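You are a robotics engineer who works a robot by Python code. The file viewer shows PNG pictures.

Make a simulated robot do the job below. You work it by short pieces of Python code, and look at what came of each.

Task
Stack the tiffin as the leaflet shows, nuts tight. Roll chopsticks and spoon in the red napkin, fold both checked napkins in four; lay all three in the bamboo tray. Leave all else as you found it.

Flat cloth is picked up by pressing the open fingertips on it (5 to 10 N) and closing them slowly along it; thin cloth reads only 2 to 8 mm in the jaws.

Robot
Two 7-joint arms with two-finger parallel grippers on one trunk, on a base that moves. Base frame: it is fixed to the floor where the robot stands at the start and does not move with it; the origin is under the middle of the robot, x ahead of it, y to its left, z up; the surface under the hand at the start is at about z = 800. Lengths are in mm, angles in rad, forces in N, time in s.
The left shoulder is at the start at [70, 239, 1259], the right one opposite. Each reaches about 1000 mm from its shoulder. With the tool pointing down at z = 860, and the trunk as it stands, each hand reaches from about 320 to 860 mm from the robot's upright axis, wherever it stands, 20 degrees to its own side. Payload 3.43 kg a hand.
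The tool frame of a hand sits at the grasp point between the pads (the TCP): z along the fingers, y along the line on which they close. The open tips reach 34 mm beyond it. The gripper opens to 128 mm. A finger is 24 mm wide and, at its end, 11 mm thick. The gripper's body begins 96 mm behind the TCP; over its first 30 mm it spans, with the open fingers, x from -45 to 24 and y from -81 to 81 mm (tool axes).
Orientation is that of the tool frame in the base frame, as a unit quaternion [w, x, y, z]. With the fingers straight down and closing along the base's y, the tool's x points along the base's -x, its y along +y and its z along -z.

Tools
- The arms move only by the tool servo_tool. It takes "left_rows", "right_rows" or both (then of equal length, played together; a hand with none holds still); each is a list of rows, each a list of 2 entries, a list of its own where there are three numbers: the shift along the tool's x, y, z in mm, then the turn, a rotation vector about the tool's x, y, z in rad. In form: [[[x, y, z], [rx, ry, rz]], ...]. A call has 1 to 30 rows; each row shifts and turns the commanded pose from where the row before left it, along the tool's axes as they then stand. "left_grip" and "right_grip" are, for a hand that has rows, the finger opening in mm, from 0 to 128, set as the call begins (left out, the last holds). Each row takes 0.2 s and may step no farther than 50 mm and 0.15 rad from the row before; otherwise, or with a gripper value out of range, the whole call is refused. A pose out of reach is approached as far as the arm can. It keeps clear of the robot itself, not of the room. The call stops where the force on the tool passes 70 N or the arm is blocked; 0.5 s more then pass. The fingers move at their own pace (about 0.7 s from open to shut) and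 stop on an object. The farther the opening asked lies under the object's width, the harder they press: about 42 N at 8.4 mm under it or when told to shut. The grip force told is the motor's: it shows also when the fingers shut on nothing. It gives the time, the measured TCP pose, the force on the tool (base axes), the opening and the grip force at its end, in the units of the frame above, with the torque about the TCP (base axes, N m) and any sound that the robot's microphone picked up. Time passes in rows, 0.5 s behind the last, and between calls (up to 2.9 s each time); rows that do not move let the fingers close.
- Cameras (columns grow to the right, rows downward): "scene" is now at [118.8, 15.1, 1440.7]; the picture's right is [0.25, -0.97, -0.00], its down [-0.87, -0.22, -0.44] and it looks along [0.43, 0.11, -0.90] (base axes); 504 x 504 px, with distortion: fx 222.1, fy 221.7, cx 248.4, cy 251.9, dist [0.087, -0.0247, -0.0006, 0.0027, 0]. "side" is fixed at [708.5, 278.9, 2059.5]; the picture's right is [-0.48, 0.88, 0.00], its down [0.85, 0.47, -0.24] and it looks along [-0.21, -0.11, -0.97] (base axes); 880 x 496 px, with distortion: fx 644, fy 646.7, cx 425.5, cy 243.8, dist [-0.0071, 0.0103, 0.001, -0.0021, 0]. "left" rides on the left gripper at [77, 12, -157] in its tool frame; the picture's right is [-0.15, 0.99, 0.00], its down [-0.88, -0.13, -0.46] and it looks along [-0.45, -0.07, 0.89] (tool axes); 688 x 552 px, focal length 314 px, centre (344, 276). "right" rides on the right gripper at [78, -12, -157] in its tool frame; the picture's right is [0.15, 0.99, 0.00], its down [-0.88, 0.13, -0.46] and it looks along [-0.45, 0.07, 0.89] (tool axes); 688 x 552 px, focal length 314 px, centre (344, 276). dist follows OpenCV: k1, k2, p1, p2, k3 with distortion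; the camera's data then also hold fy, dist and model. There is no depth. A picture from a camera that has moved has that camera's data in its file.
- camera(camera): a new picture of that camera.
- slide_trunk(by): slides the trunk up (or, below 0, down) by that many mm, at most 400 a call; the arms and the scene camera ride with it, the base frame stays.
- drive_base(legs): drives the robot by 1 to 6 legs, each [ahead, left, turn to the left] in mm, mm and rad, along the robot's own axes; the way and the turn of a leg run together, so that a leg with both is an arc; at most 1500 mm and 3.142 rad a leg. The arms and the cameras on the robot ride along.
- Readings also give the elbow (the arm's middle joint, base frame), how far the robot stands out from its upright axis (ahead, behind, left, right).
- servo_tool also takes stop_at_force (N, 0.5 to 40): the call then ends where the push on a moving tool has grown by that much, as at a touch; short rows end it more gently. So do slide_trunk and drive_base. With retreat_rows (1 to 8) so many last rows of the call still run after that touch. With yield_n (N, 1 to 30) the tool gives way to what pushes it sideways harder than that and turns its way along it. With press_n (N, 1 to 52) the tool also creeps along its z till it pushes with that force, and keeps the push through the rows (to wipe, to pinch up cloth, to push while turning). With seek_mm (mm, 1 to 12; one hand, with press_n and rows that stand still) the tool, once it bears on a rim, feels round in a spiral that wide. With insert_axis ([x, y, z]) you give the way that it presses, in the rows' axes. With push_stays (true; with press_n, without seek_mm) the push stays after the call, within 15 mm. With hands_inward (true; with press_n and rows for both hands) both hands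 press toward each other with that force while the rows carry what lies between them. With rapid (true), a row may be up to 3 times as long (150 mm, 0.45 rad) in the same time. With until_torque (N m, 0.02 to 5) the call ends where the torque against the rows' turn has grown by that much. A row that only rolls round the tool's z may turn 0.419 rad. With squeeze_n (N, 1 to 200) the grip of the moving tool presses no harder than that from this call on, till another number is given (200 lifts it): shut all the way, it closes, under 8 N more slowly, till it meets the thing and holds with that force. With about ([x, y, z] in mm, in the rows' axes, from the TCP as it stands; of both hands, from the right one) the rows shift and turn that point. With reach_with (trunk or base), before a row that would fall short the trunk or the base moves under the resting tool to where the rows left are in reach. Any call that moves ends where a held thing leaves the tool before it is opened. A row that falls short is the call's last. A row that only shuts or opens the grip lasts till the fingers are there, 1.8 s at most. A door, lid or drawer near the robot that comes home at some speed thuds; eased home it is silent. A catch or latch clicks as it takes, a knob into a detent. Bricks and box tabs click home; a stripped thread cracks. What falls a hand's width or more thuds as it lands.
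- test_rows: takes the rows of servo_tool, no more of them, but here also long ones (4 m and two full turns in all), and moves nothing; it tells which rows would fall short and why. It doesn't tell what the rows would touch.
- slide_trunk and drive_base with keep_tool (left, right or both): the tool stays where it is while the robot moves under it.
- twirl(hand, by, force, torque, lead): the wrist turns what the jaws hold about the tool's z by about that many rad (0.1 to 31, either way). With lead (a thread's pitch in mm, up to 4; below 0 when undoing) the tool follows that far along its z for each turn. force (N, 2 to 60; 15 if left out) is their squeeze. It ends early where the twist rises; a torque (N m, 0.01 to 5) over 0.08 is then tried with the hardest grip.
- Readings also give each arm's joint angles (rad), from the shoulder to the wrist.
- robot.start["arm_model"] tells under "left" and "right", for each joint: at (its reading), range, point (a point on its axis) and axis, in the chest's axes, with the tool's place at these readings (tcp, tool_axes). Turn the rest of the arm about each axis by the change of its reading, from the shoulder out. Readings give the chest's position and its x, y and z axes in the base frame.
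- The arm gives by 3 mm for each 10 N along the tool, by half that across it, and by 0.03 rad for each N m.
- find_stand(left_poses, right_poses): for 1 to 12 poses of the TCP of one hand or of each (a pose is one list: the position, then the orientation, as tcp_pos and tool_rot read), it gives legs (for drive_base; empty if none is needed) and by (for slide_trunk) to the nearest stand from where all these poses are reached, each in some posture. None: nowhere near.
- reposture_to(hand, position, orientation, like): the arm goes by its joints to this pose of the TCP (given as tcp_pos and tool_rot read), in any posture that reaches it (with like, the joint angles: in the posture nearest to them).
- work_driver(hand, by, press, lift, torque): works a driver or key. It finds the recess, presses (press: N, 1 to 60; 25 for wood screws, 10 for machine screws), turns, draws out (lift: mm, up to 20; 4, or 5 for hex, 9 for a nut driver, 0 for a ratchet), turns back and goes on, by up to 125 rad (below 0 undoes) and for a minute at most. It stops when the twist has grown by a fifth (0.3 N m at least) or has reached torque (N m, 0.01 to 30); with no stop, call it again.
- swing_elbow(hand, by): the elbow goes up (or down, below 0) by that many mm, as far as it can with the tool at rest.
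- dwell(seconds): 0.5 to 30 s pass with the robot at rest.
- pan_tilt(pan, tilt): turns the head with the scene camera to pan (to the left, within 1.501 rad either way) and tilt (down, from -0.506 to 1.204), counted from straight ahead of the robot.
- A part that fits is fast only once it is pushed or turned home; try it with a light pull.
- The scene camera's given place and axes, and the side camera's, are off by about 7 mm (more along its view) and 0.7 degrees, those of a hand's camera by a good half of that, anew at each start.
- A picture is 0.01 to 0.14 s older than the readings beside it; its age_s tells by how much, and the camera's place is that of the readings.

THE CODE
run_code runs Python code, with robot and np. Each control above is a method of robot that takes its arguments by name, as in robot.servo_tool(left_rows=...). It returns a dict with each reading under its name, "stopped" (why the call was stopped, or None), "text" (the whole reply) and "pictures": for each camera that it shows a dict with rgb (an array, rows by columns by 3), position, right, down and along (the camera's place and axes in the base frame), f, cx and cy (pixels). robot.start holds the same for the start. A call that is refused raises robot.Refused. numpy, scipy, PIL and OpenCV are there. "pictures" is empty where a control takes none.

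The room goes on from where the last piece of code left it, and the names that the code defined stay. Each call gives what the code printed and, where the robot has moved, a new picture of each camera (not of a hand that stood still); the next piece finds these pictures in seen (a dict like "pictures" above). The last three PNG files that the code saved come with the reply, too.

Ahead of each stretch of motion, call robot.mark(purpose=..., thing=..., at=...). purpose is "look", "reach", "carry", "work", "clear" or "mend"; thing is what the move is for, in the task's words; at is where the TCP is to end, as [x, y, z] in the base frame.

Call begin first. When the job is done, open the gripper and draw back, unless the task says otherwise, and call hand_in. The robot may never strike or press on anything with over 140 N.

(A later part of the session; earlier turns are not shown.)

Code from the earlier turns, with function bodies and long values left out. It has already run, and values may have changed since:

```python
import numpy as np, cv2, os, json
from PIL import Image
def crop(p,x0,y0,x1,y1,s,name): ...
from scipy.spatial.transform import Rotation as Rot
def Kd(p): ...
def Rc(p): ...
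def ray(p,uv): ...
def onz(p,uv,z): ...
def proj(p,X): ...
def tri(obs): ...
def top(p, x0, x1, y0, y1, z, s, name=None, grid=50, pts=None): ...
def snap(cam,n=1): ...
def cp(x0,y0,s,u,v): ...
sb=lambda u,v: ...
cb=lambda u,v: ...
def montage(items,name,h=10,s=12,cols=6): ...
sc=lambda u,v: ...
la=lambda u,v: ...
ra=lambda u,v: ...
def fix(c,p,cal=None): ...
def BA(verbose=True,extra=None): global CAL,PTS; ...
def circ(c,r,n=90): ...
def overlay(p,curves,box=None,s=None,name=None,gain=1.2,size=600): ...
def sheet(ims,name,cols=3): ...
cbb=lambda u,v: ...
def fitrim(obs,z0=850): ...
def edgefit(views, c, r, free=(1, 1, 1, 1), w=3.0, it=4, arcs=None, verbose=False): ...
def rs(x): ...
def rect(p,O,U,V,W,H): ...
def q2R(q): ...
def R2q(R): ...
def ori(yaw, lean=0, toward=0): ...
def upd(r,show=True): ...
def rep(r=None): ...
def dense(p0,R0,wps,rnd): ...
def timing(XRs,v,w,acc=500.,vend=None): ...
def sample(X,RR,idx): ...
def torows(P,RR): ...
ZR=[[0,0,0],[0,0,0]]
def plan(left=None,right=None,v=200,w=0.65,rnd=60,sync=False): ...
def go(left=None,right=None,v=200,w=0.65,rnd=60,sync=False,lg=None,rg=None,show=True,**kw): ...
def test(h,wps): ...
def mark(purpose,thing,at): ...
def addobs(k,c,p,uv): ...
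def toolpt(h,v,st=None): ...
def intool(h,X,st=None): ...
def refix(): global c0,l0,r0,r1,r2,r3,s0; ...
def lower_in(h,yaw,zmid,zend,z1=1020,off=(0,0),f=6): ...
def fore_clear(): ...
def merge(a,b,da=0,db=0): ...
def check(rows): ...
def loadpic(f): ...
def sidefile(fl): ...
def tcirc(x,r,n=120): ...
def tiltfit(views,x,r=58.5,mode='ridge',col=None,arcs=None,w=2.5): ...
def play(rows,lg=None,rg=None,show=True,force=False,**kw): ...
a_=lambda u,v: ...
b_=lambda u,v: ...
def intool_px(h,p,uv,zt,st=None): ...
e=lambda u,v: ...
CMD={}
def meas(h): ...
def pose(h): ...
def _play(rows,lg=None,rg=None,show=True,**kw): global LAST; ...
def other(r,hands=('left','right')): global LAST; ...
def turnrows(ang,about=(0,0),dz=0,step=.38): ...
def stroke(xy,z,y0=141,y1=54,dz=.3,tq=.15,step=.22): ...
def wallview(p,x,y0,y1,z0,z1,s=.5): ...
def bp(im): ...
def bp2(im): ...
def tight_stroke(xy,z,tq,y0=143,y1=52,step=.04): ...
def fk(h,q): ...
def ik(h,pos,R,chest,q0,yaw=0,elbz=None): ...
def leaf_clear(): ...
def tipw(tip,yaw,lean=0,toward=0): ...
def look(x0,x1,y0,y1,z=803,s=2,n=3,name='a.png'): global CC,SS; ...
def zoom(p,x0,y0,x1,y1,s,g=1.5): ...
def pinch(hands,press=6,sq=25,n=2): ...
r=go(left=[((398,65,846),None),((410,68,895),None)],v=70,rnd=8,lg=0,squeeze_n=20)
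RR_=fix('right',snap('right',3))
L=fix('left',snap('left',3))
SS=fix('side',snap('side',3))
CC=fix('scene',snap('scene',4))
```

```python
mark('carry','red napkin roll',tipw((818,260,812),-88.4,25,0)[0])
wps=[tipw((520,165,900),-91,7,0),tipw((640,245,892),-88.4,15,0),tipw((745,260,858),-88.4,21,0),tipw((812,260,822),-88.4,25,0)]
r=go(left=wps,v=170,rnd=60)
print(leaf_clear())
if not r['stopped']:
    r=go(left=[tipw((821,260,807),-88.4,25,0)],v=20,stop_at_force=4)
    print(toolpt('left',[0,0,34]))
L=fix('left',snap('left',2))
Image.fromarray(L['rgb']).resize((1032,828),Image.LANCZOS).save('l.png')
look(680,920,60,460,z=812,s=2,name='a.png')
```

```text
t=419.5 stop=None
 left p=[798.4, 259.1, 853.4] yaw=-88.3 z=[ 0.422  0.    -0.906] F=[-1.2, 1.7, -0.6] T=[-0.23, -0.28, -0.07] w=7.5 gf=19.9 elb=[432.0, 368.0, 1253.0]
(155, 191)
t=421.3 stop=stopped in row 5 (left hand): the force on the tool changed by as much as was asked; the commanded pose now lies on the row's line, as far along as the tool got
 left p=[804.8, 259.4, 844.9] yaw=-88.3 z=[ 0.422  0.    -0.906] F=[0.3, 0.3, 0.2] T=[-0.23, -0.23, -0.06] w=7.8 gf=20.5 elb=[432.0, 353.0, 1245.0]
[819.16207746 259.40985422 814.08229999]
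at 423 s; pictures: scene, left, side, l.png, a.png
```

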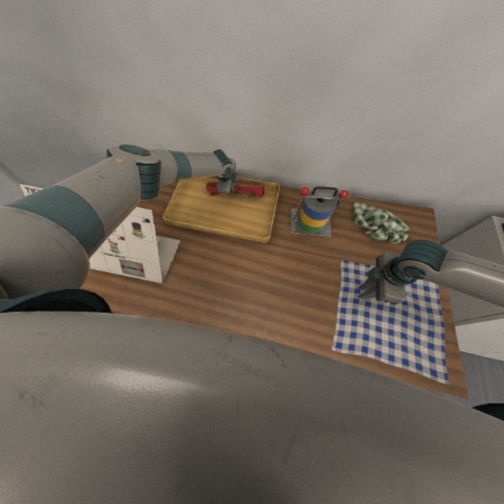

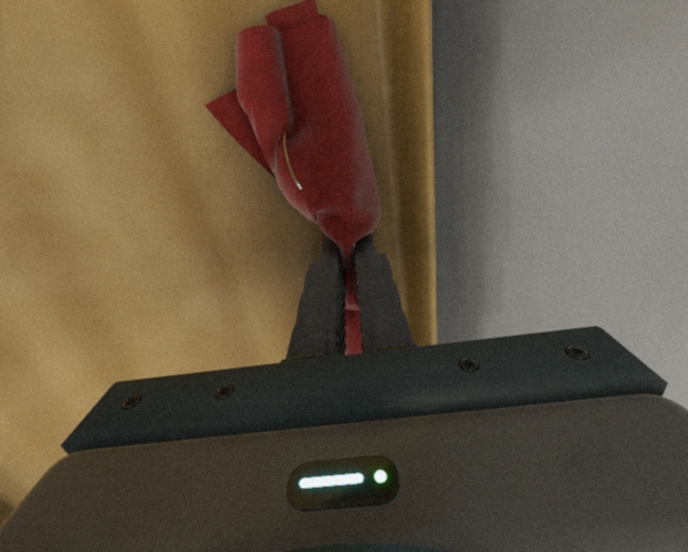

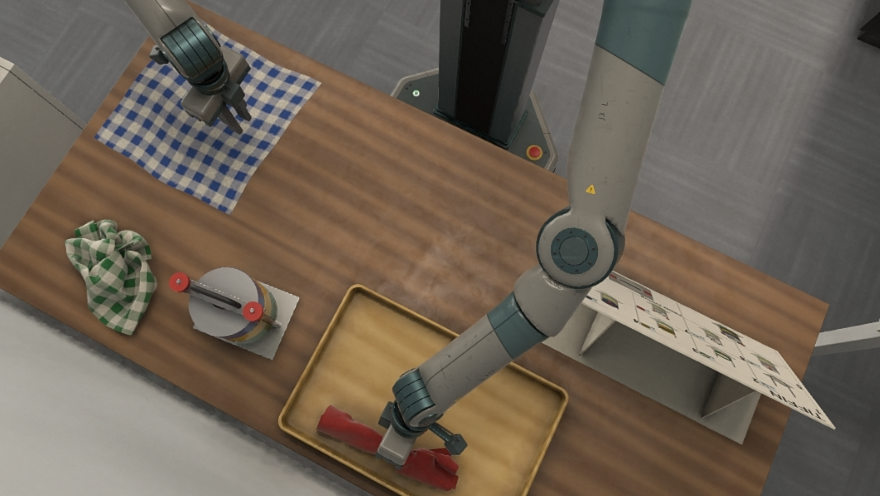

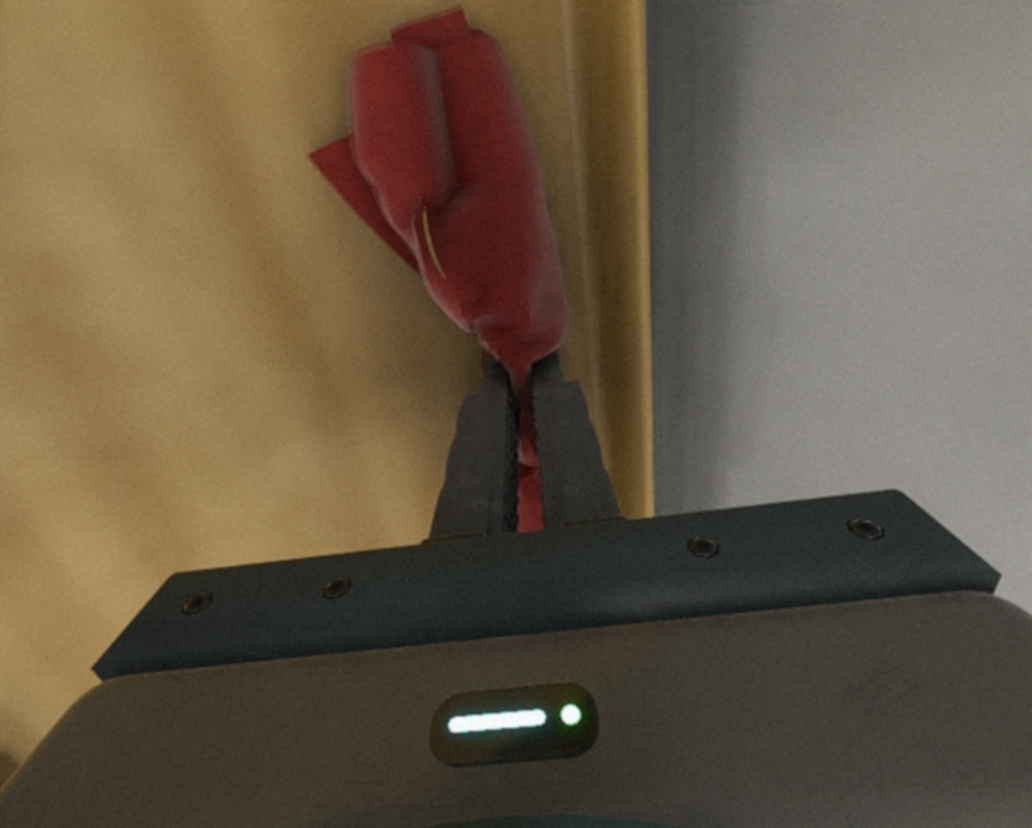

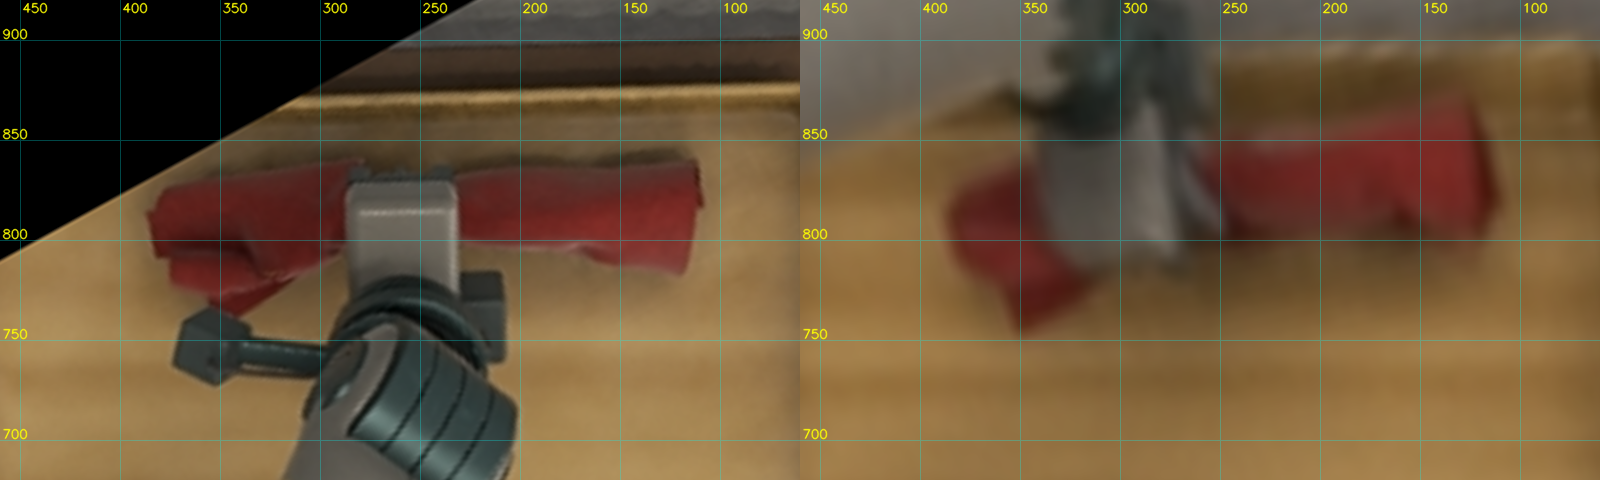

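```python
CMD.pop('left',None)
mark('carry','red napkin roll',tipw((831,259.4,818),-88.3,25,0)[0])
r=go(left=[tipw((831,259.4,818),-88.3,25,0)],v=40)
mark('clear','red napkin roll',tipw((790,250,900),-88.3,22,0)[0])
a={'left':[ZR]*2}
b=plan(left=[tipw((815,259.4,853),-88.3,25,0),tipw((785,250,905),-88.3,22,0)],v=120,rnd=20)
r=play({'left':a['left']+b['left']},lg=28)
L=fix('left',snap('left',2))
Image.fromarray(L['rgb']).resize((1032,828),Image.LANCZOS).save('l.png')
look(680,920,60,460,z=812,s=2,name='a.png')
```

```text
t=424.9 stop=None
 left p=[815.3, 259.7, 848.0] yaw=-88.2 z=[ 0.421 -0.001 -0.907] F=[-1.9, 2.1, -0.7] T=[-0.3, -0.28, -0.11] w=8.0 gf=20.5 elb=[436.0, 339.0, 1244.0]
t=427.7 stop=None
 left p=[770.8, 249.8, 937.0] yaw=-88.1 z=[ 0.379 -0.001 -0.925] F=[-0.3, 1.3, -1.2] T=[-0.21, -0.13, -0.07] w=28.0 gf=0.0 elb=[432.0, 427.0, 1310.0]
at 428 s; pictures: scene, left, side, l.png, a.png
```

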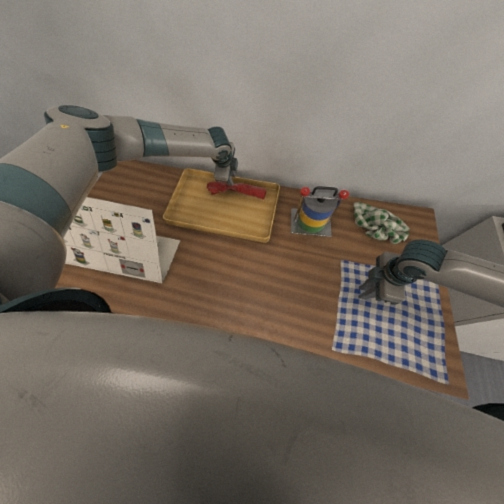

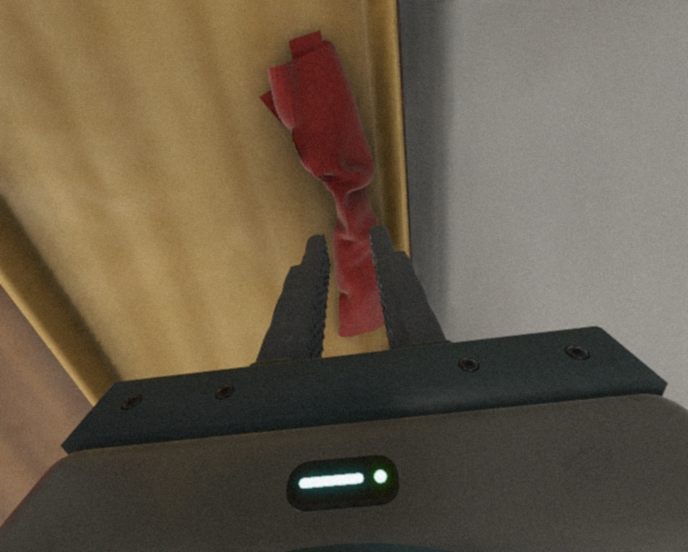

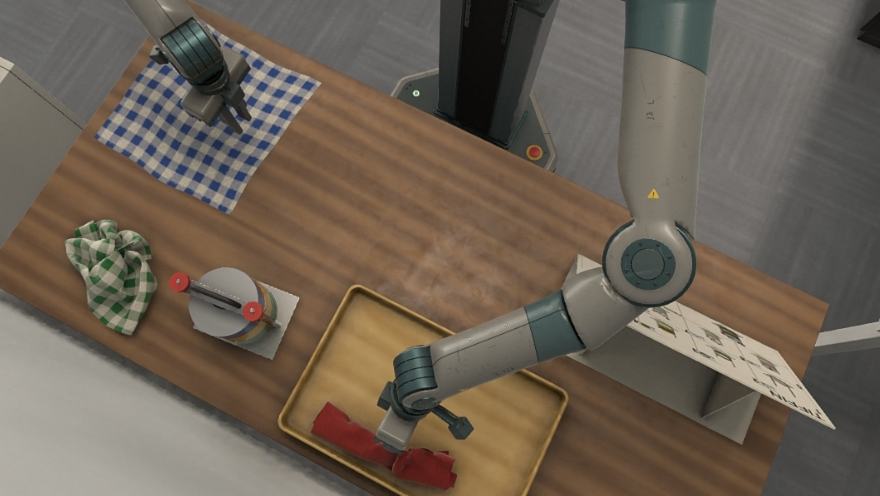

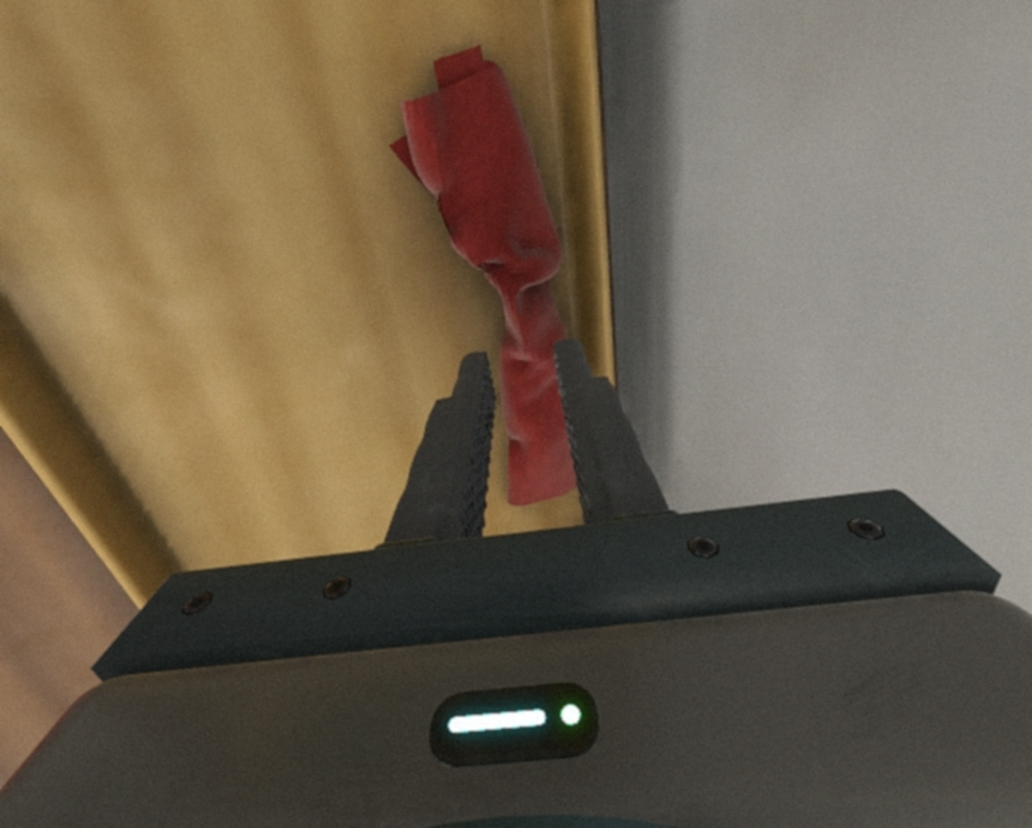

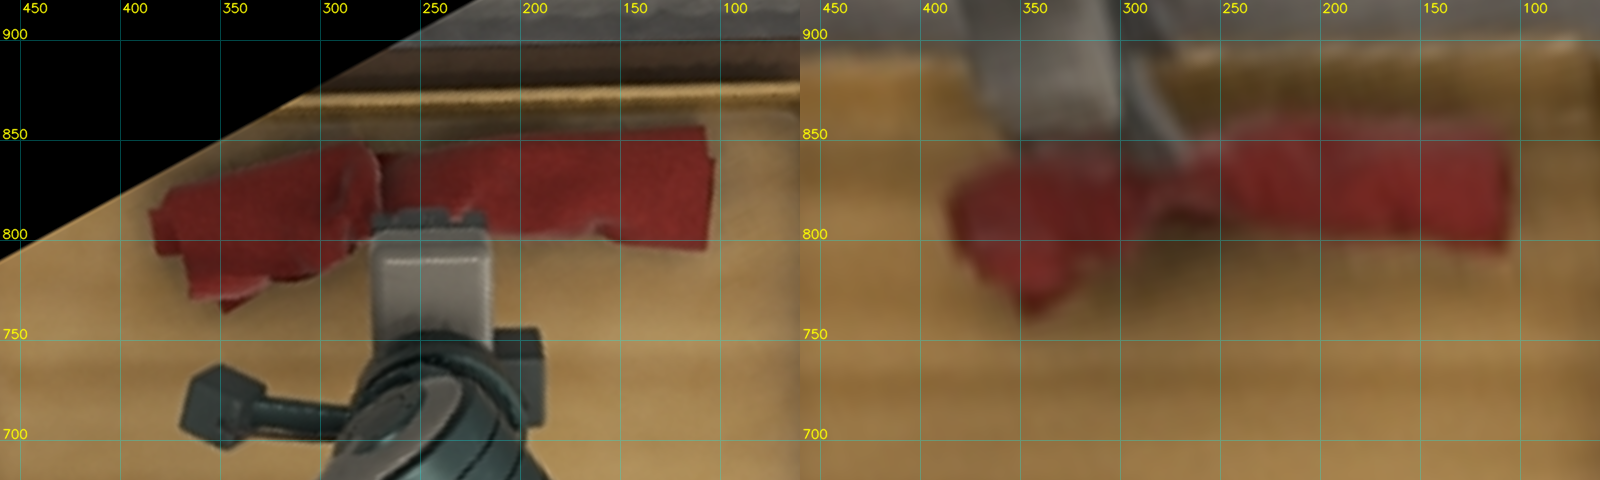

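```python
look(190,620,-640,-200,z=801.5,s=2,n=4,name='a.png')
RB=fix('right',snap('right',3))
top(RB,190,620,-640,-200,801.5,2,'b.png')
```

```text
at 428 s; pictures: a.png, b.png
```

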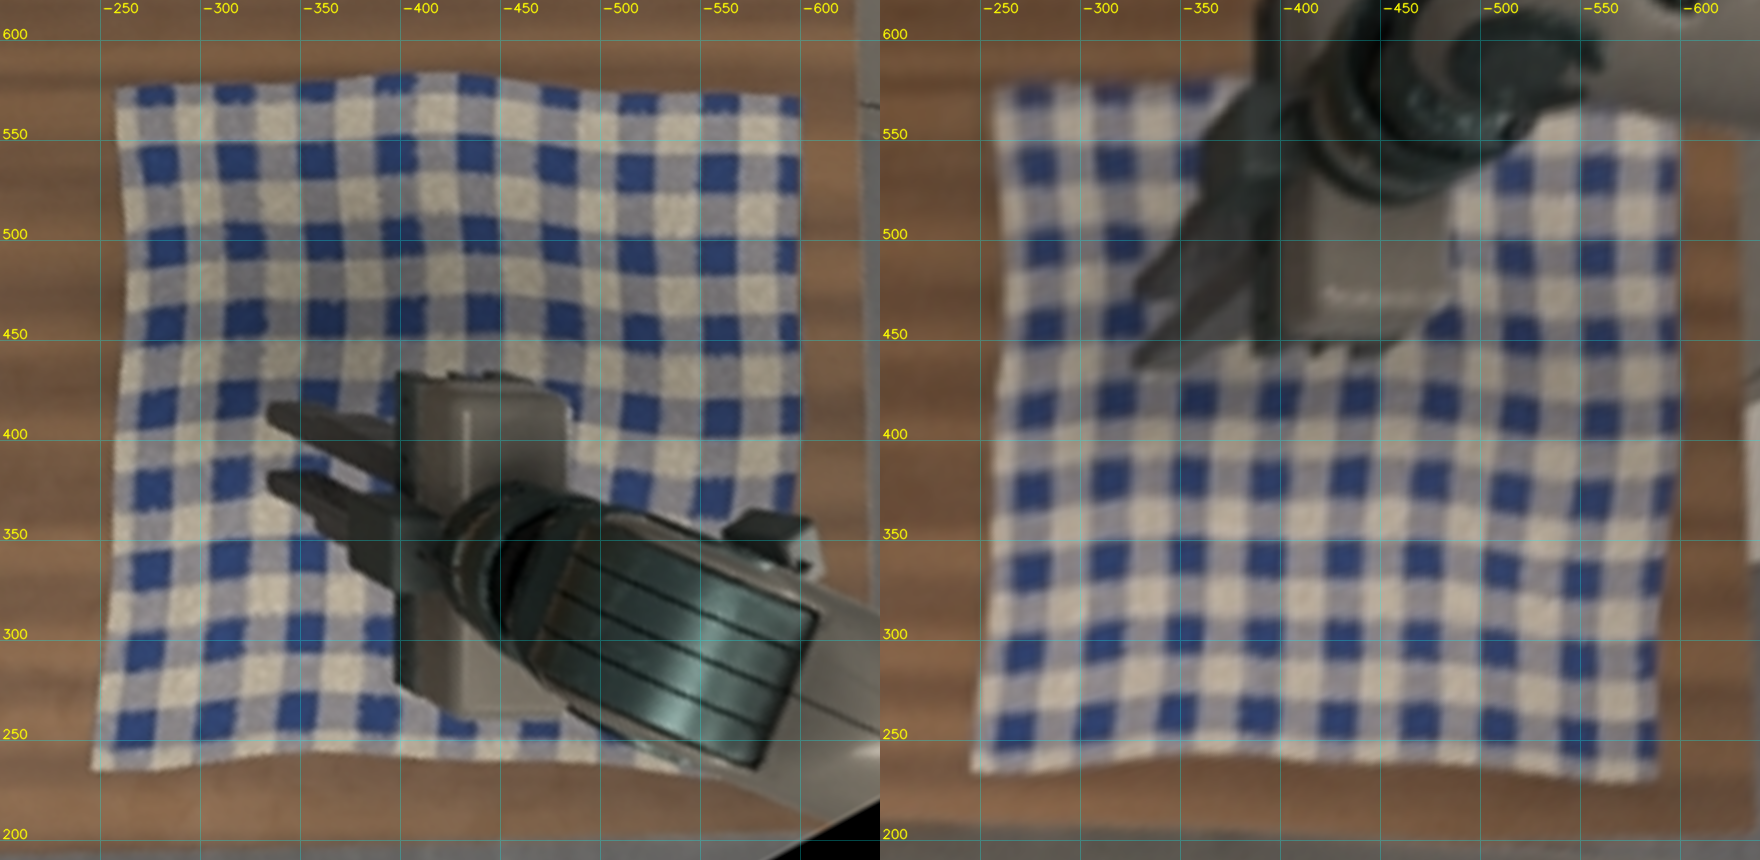

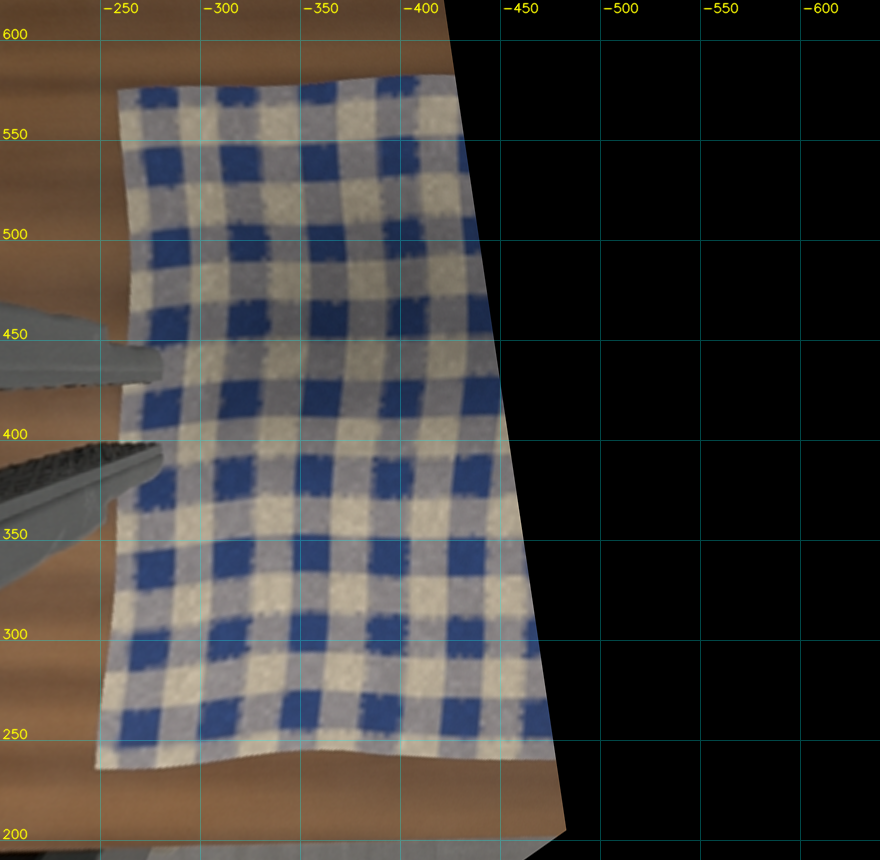

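```python
def test2(lw,rw):
    n=max(len(lw),len(rw));out={}
    for h,wps in(('left',lw),('right',rw)):
        wps=list(wps)+[wps[-1]]*(n-len(wps))
        p,R=pose(h);P=[p]+[np.array(w[0],float) for w in wps];RR=[R]+[w[1] for w in wps]
        out[h+'_rows']=torows(np.array(P),Rot.concatenate(RR))
    return robot.test_rows(**out)['text']
for yl in (0,-180):
    lw=[tipw((560,80,930),(-88+yl)/2),tipw((253,-265,850),yl-2),tipw((253,-265,801),yl-2),tipw((253,-5,810),yl),tipw((253,-65,876),yl),tipw((253,-151,916),yl),tipw((253,-240,860),yl),tipw((253,-297,807),yl),tipw((253,-340,807),yl),tipw((253,-350,850),yl)]
    rw=[tipw((490,-290,880),45),tipw((558,-276,850),-2),tipw((558,-276,801),-2),tipw((558,-5,810),0),tipw((558,-65,876),0),tipw((558,-151,916),0),tipw((558,-240,860),0),tipw((558,-297,807),0),tipw((558,-340,807),0),tipw((558,-350,850),0)]
    print(yl,test2(lw,rw))
```

```text
0 left hand would fall short: row 2, 3, 7, 8, 9, 10 (row 2: the arm would meet the robot's body; short by 35.0 mm and 0.052 rad; no clear posture reaches the last pose from here; it does with the base -141.0 mm ahead and -141.0 to the left; with reach_with the robot looks for a place from which the rows are in reach)
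-180 left hand would fall short: row 2, 3, 7, 8, 9, 10 (row 2: the arm would meet the robot's body; short by 31.0 mm and 0.052 rad; no clear posture reaches the last pose from here; it does with the base -141.0 mm ahead and -141.0 to the left; with reach_with the robot looks for a place from which the rows are in reach)
at 428 s; pictures: scene, side
```

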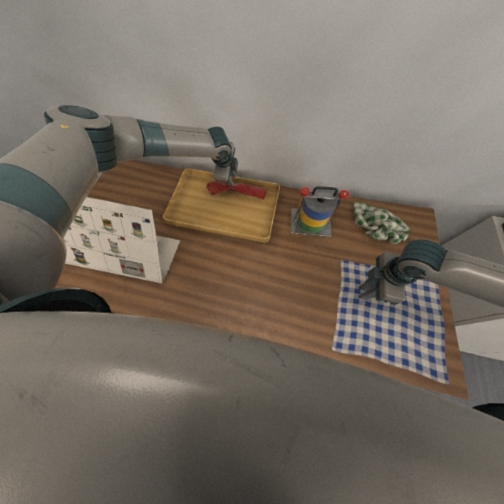

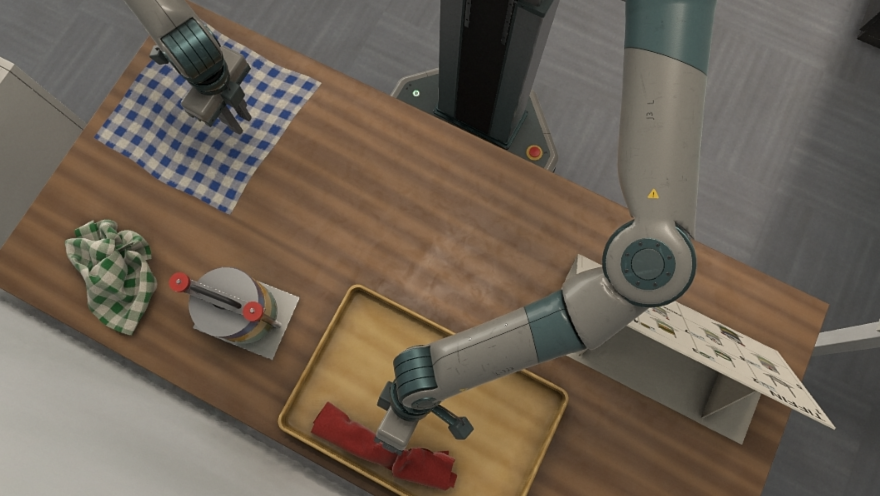

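```python
def foldpath(x,y0,yaw,b):
    b=np.array([b[0],b[1],0.])
    pts=[(x,y0,850),(x,y0,801),(x,-5,810),(x,-65,876),(x,-151,916),(x,-240,860),(x,-297,807),(x,-340,807),(x,-350,850)]
    return [tipw(np.array(p)-b,yaw) for p in pts]
for b in ((0,-170),(-30,-170),(-60,-150),(-40,-200)):
    for near in ('left','right'):
        if near=='left':
            lw=[tipw((560,80,930),-44)]+foldpath(253,-265,0,b);rw=[tipw((490,-290,880),45)]+foldpath(558,-276,0,b)
        else:
            lw=[tipw((600,80,930),-44)]+foldpath(558,-276,0,b);rw=[tipw((330,-220,880),45)]+foldpath(253,-265,0,b)
        print(b,near,'near:',test2(lw,rw)[:210])
```

```text
(0, -170) left near: every row is in reach
(0, -170) right near: every row is in reach
(-30, -170) left near: every row is in reach
(-30, -170) right near: every row is in reach
(-60, -150) left near: every row is in reach
(-60, -150) right near: left hand would fall short: row 9, 10 (row 9: the arm would meet the robot's body; short by 42.0 mm and 0.0 rad; the last pose is in reach with the trunk moved by -50.0 mm; with reach_with the robot looks for a
(-40, -200) left near: right hand would fall short: row 4 (row 4: the arm would meet the robot's body; short by 34.0 mm and 0.0 rad; another posture of the arm reaches the last pose; with reach_with the robot looks for a place from w
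(-40, -200) right near: every row is in reach
at 428 s; pictures: scene, side
```

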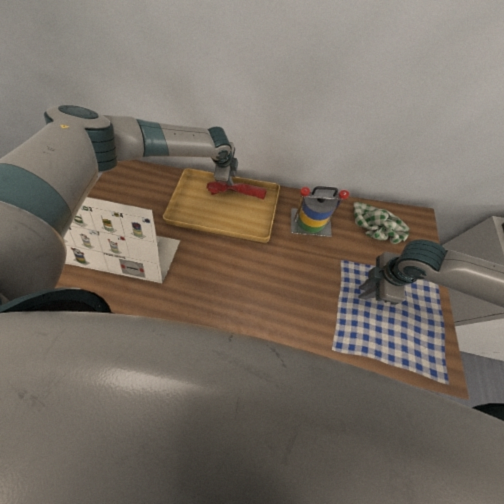

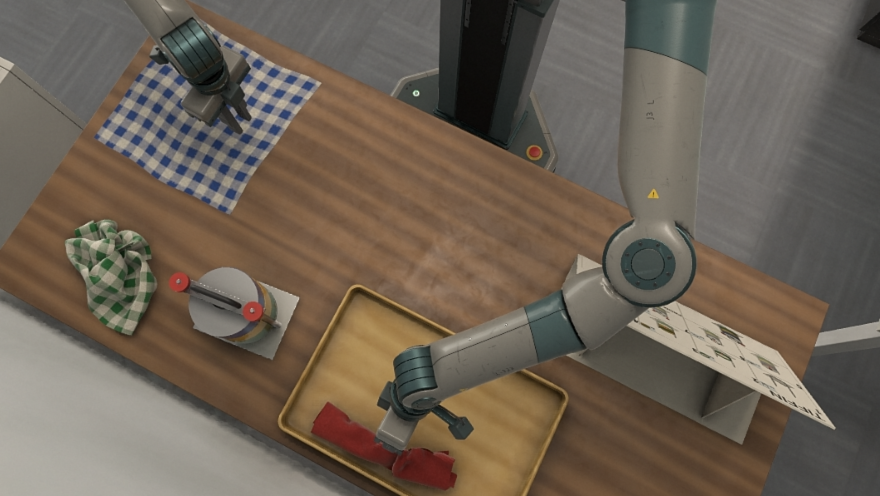

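```python
mark('reach','blue checked napkin',(558,-276,872))
r=robot.drive_base(legs=[[-30,-170,0]],keep_tool='right');other(r)
print(r['stopped'],[l for l in r['text'].split('\n') if 'robot x' in l or 'chest pos' in l])
if not r['stopped']:
    lw=[tipw((590,30,915),-62,10,0),tipw((300,-225,875),-8),tipw((253,-265,836),-2)]
    rw=[tipw((530,-282,875),15),tipw((558,-276.5,836),-2)]
    r=go(left=lw,right=rw,v=230,w=0.8,lg=20,rg=20)
L=fix('left',snap('left',3));R_=fix('right',snap('right',3))
sheet([top(L,205,305,-320,-220,801.5,6,grid=10),top(R_,510,610,-330,-230,801.5,6,grid=10)],'a.png',2)
```

```text
t=431.9 stop=None
 left p=[741.8, 83.7, 936.2] yaw=-88.0 z=[ 0.377  0.    -0.926] F=[-1.2, 1.1, -0.5] T=[-0.15, -0.24, -0.05] w=28.0 gf=0.1 elb=[402.0, 259.0, 1310.0]
 right p=[421.0, -297.0, 928.6] yaw=89.8 z=[ 0.  0. -1.] F=[0.0, -0.4, 0.3] T=[0.07, -0.02, 0.0] w=19.8 gf=0.0 elb=[337.0, -622.0, 1220.0]
None ['robot x, y, heading: [-24.5, -167.7, -0.001]', 'chest position: [-21.3, -167.9, 1448.4]']
Traceback (most recent call last):
  File "code91", line 7, in <module>
    r=go(left=lw,right=rw,v=230,w=0.8,lg=20,rg=20)
  File "code8", line 89, in go
    return play(plan(left,right,v,w,rnd,sync),lg,rg,show,**kw)
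  File "code31", line 6, in play
    r=_play(rows,lg,rg,show,**kw)
  File "code42", line 13, in _play
    r=robot.servo_tool(**a,**kw);upd(r,False)
Refused: row 4 steps farther than a row can; nothing moved
at 432 s; pictures: scene, right, left, side
```

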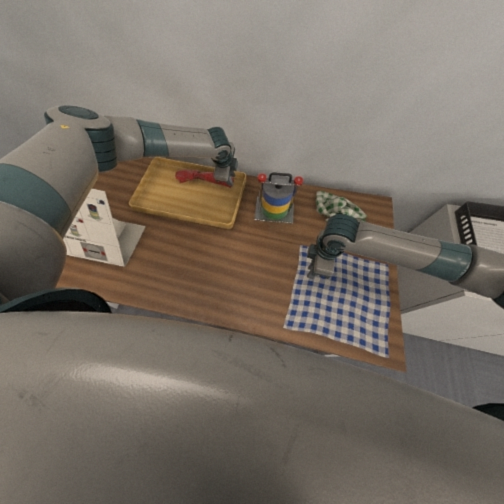

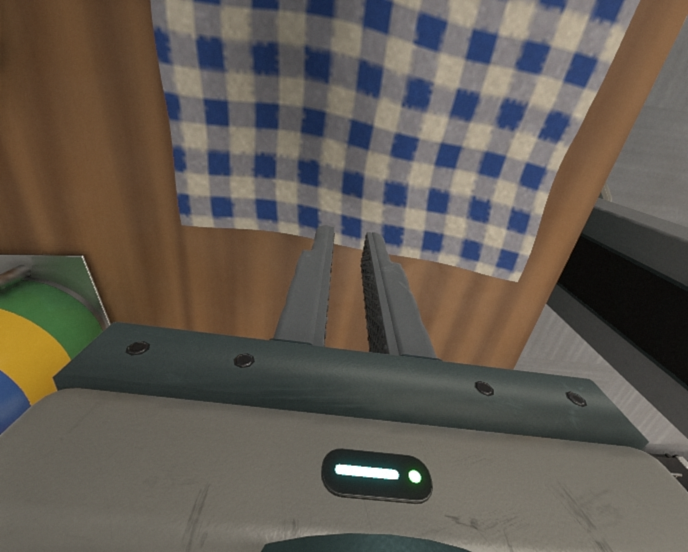

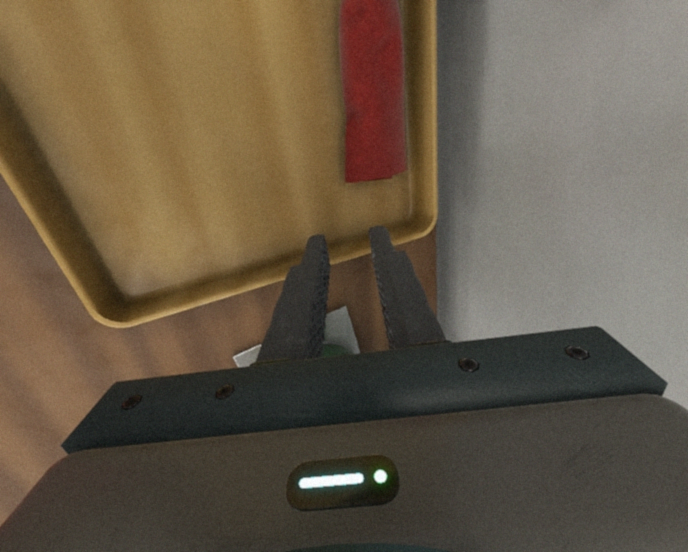

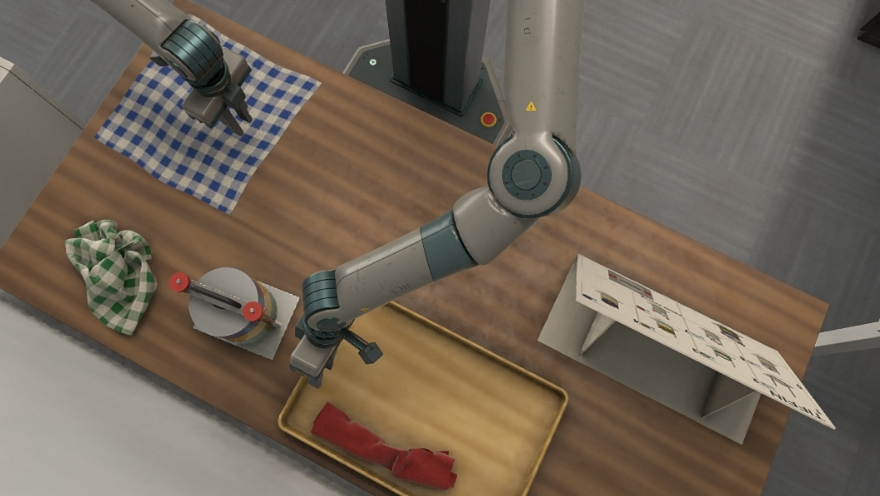

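```python
r=go(left=lw,right=rw,v=230,w=0.7,lg=20,rg=20)
L=fix('left',snap('left',3));R_=fix('right',snap('right',3))
sheet([top(L,205,305,-320,-220,801.5,6,grid=10),top(R_,510,610,-330,-230,801.5,6,grid=10)],'a.png',2)
```

```text
t=436.1 stop=None
 left p=[251.8, -266.2, 870.7] yaw=-2.2 z=[ 0.  0. -1.] F=[0.5, 0.4, -0.4] T=[-0.08, 0.1, 0.01] w=20.0 gf=0.0 elb=[295.0, 70.0, 1101.0]
 right p=[557.7, -277.7, 870.2] yaw=-1.9 z=[ 0.     0.006 -1.   ] F=[-0.5, -0.2, 0.4] T=[0.04, -0.11, 0.0] w=19.8 gf=0.1 elb=[336.0, -531.0, 1159.0]
at 436 s; pictures: scene, right, left, side, a.png
```

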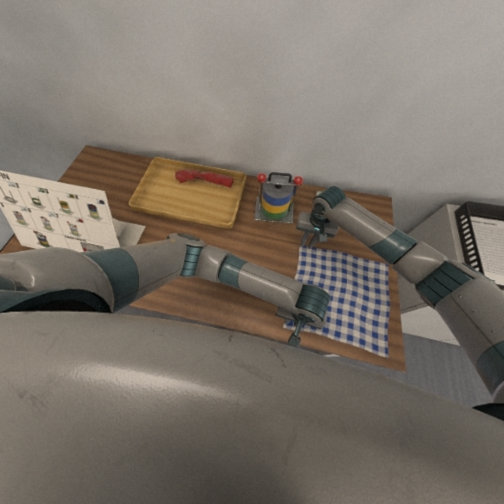

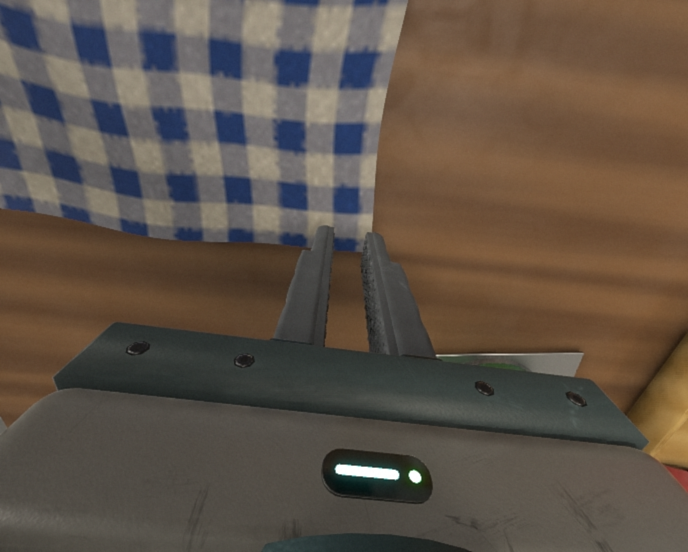

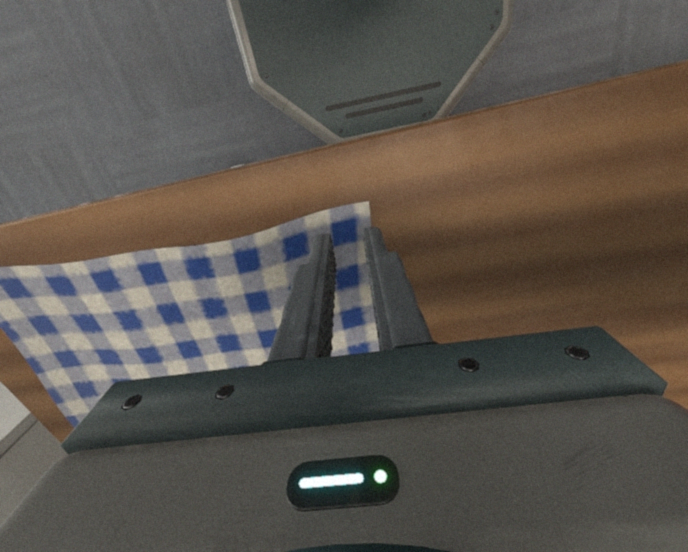

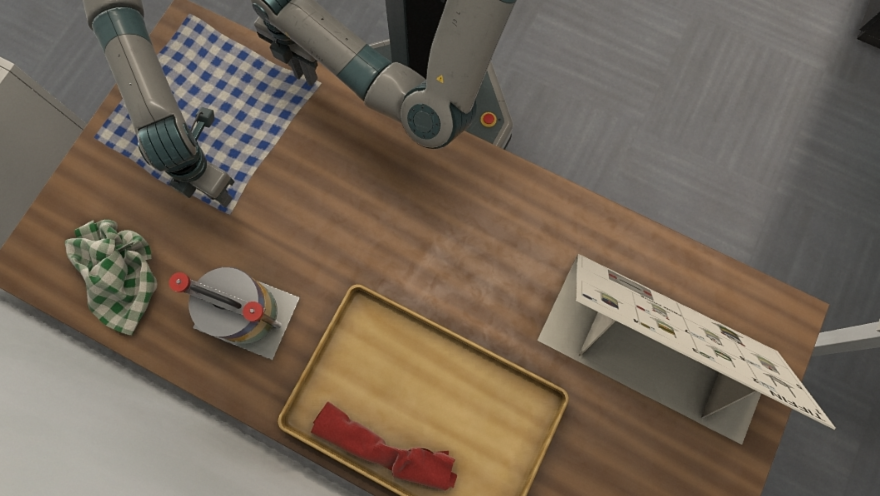

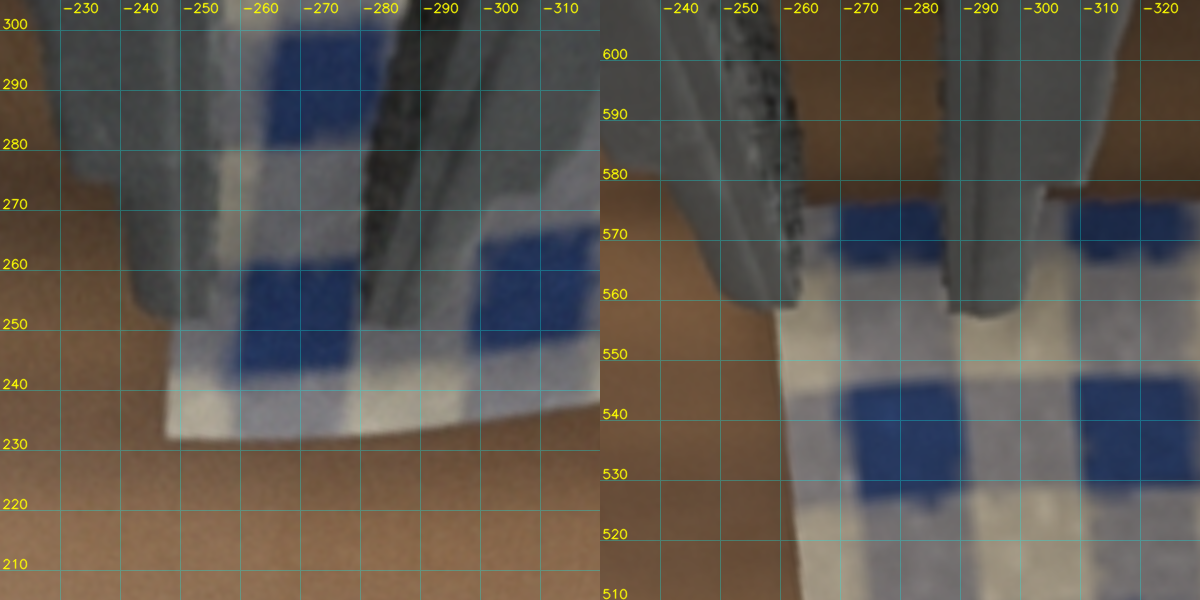

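```python
mark('reach','blue checked napkin',(558,-275.3,835))
r=go(left=[((250.5,-264.8,837.5),ori(-2))],right=[((558,-275.3,837.5),ori(-2))],v=90)
r=pinch(['left','right'])
PL,PR=meas('left')[0],meas('right')[0]
print(PL,PR)
L=fix('left',snap('left',2));R_=fix('right',snap('right',2))
sheet([cv2.resize(L['rgb'][150:370,230:470],None,fx=3,fy=3,interpolation=cv2.INTER_CUBIC),cv2.resize(R_['rgb'][150:370,230:470],None,fx=3,fy=3,interpolation=cv2.INTER_CUBIC)],'a.png',2)
```

```text
t=437.4 stop=None
 left p=[250.7, -264.8, 836.9] yaw=-2.2 z=[ 0.  0. -1.] F=[-0.1, -0.1, -0.1] T=[0.02, -0.02, 0.01] w=20.0 gf=0.2 elb=[287.0, 71.0, 1096.0]
 right p=[557.5, -275.9, 837.3] yaw=-1.9 z=[ 0.002 -0.002 -1.   ] F=[0.0, 0.2, 1.0] T=[-0.02, 0.0, 0.01] w=19.8 gf=0.1 elb=[333.0, -519.0, 1152.0]
t=443.7 stop=None
 left p=[250.7, -265.0, 835.4] yaw=-1.9 z=[-0.002 -0.002 -1.   ] F=[-0.2, 0.6, 5.0] T=[-0.08, -0.08, 0.02] w=0.0 gf=6.0 elb=[285.0, 71.0, 1095.0]
 right p=[558.0, -275.4, 835.5] yaw=-1.9 z=[ 0.002  0.002 -1.   ] F=[-0.7, 0.2, 5.8] T=[0.05, -0.03, 0.01] w=0.0 gf=1.5 elb=[333.0, -518.0, 1152.0]
[ 250.7 -265.   835.4] [ 558.  -275.4  835.5]
at 444 s; pictures: scene, right, left, side, a.png
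```

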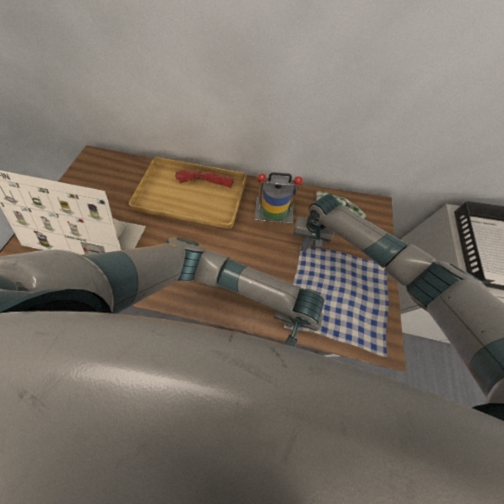

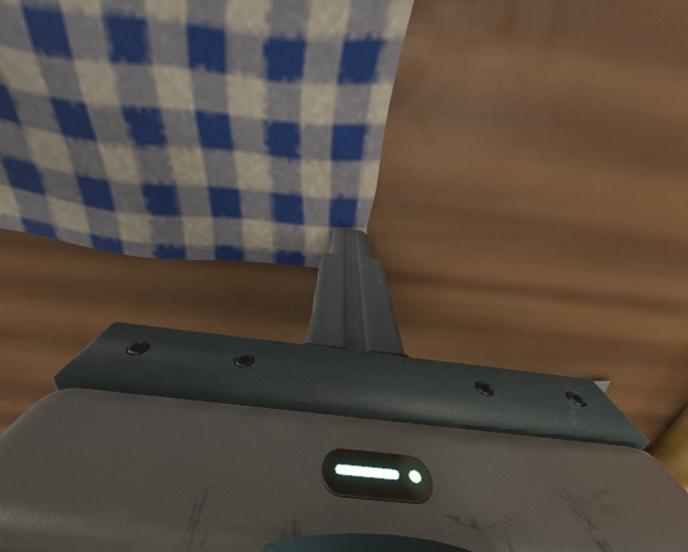

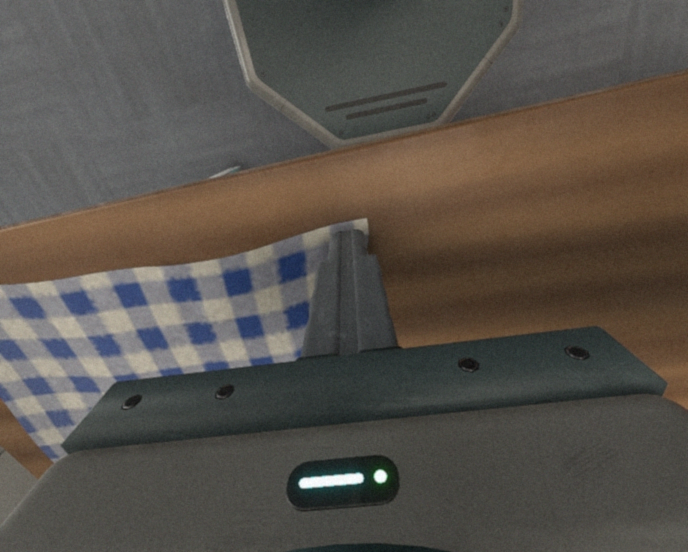

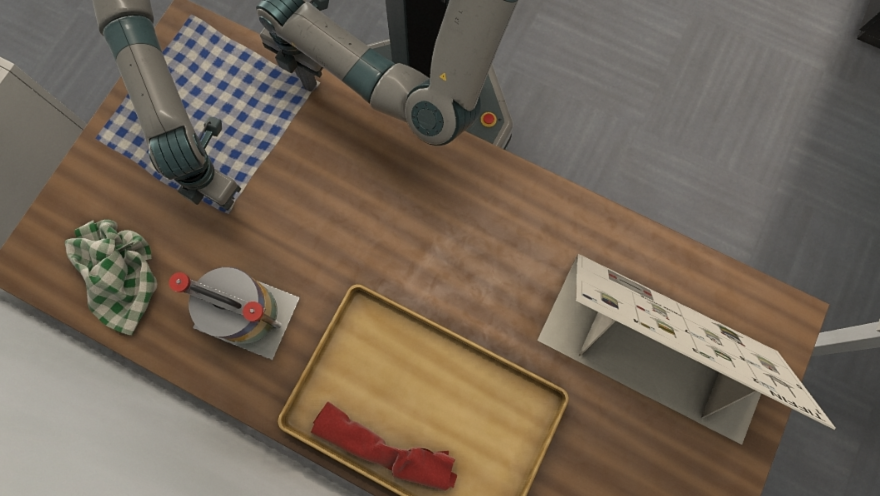

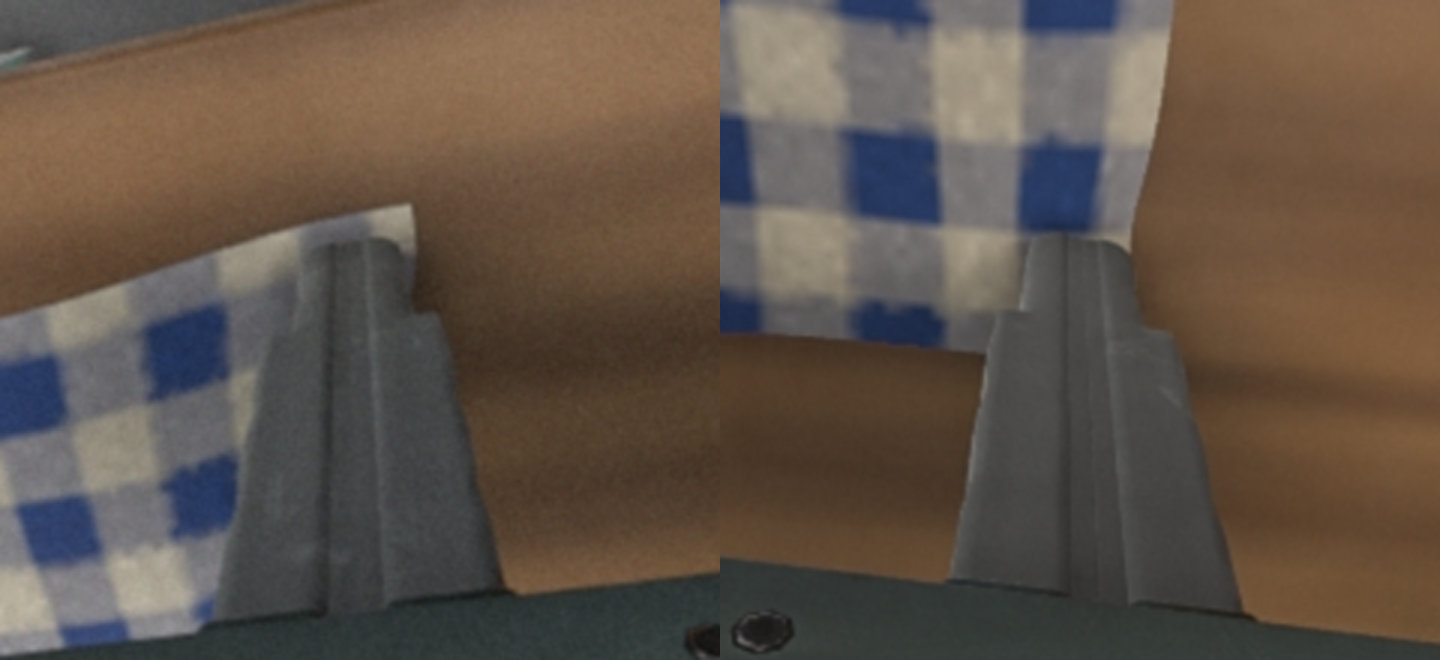

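```python
mark('mend','blue checked napkin',(558,-283,835))
a=plan(left=[((250.7,-265,843),ori(-2))],right=[((558,-275.4,843),ori(-2))],v=40)
r=play(a,force=True,show=False)
r=go(left=[((250.7,-273,842),ori(-2))],right=[((558,-283.5,842),ori(-2))],v=20,lg=38,rg=38,squeeze_n=25)
L=fix('left',snap('left',3));R_=fix('right',snap('right',3))
sheet([top(L,205,305,-320,-220,801.5,6,grid=10),top(R_,510,610,-330,-230,801.5,6,grid=10)],'a.png',2)
```

```text
t=445.7 stop=None
 left p=[250.8, -273.2, 840.8] yaw=-1.9 z=[ 0.006  0.002 -1.   ] F=[-0.2, 0.3, -0.8] T=[-0.06, -0.01, 0.01] w=38.0 gf=0.0 elb=[285.0, 63.0, 1095.0]
 right p=[557.3, -283.3, 840.9] yaw=-1.9 z=[ 0.     0.002 -1.   ] F=[-0.2, 0.4, 0.1] T=[-0.07, -0.04, -0.01] w=38.0 gf=0.0 elb=[331.0, -527.0, 1154.0]
at 446 s; pictures: scene, right, left, side, a.png
```

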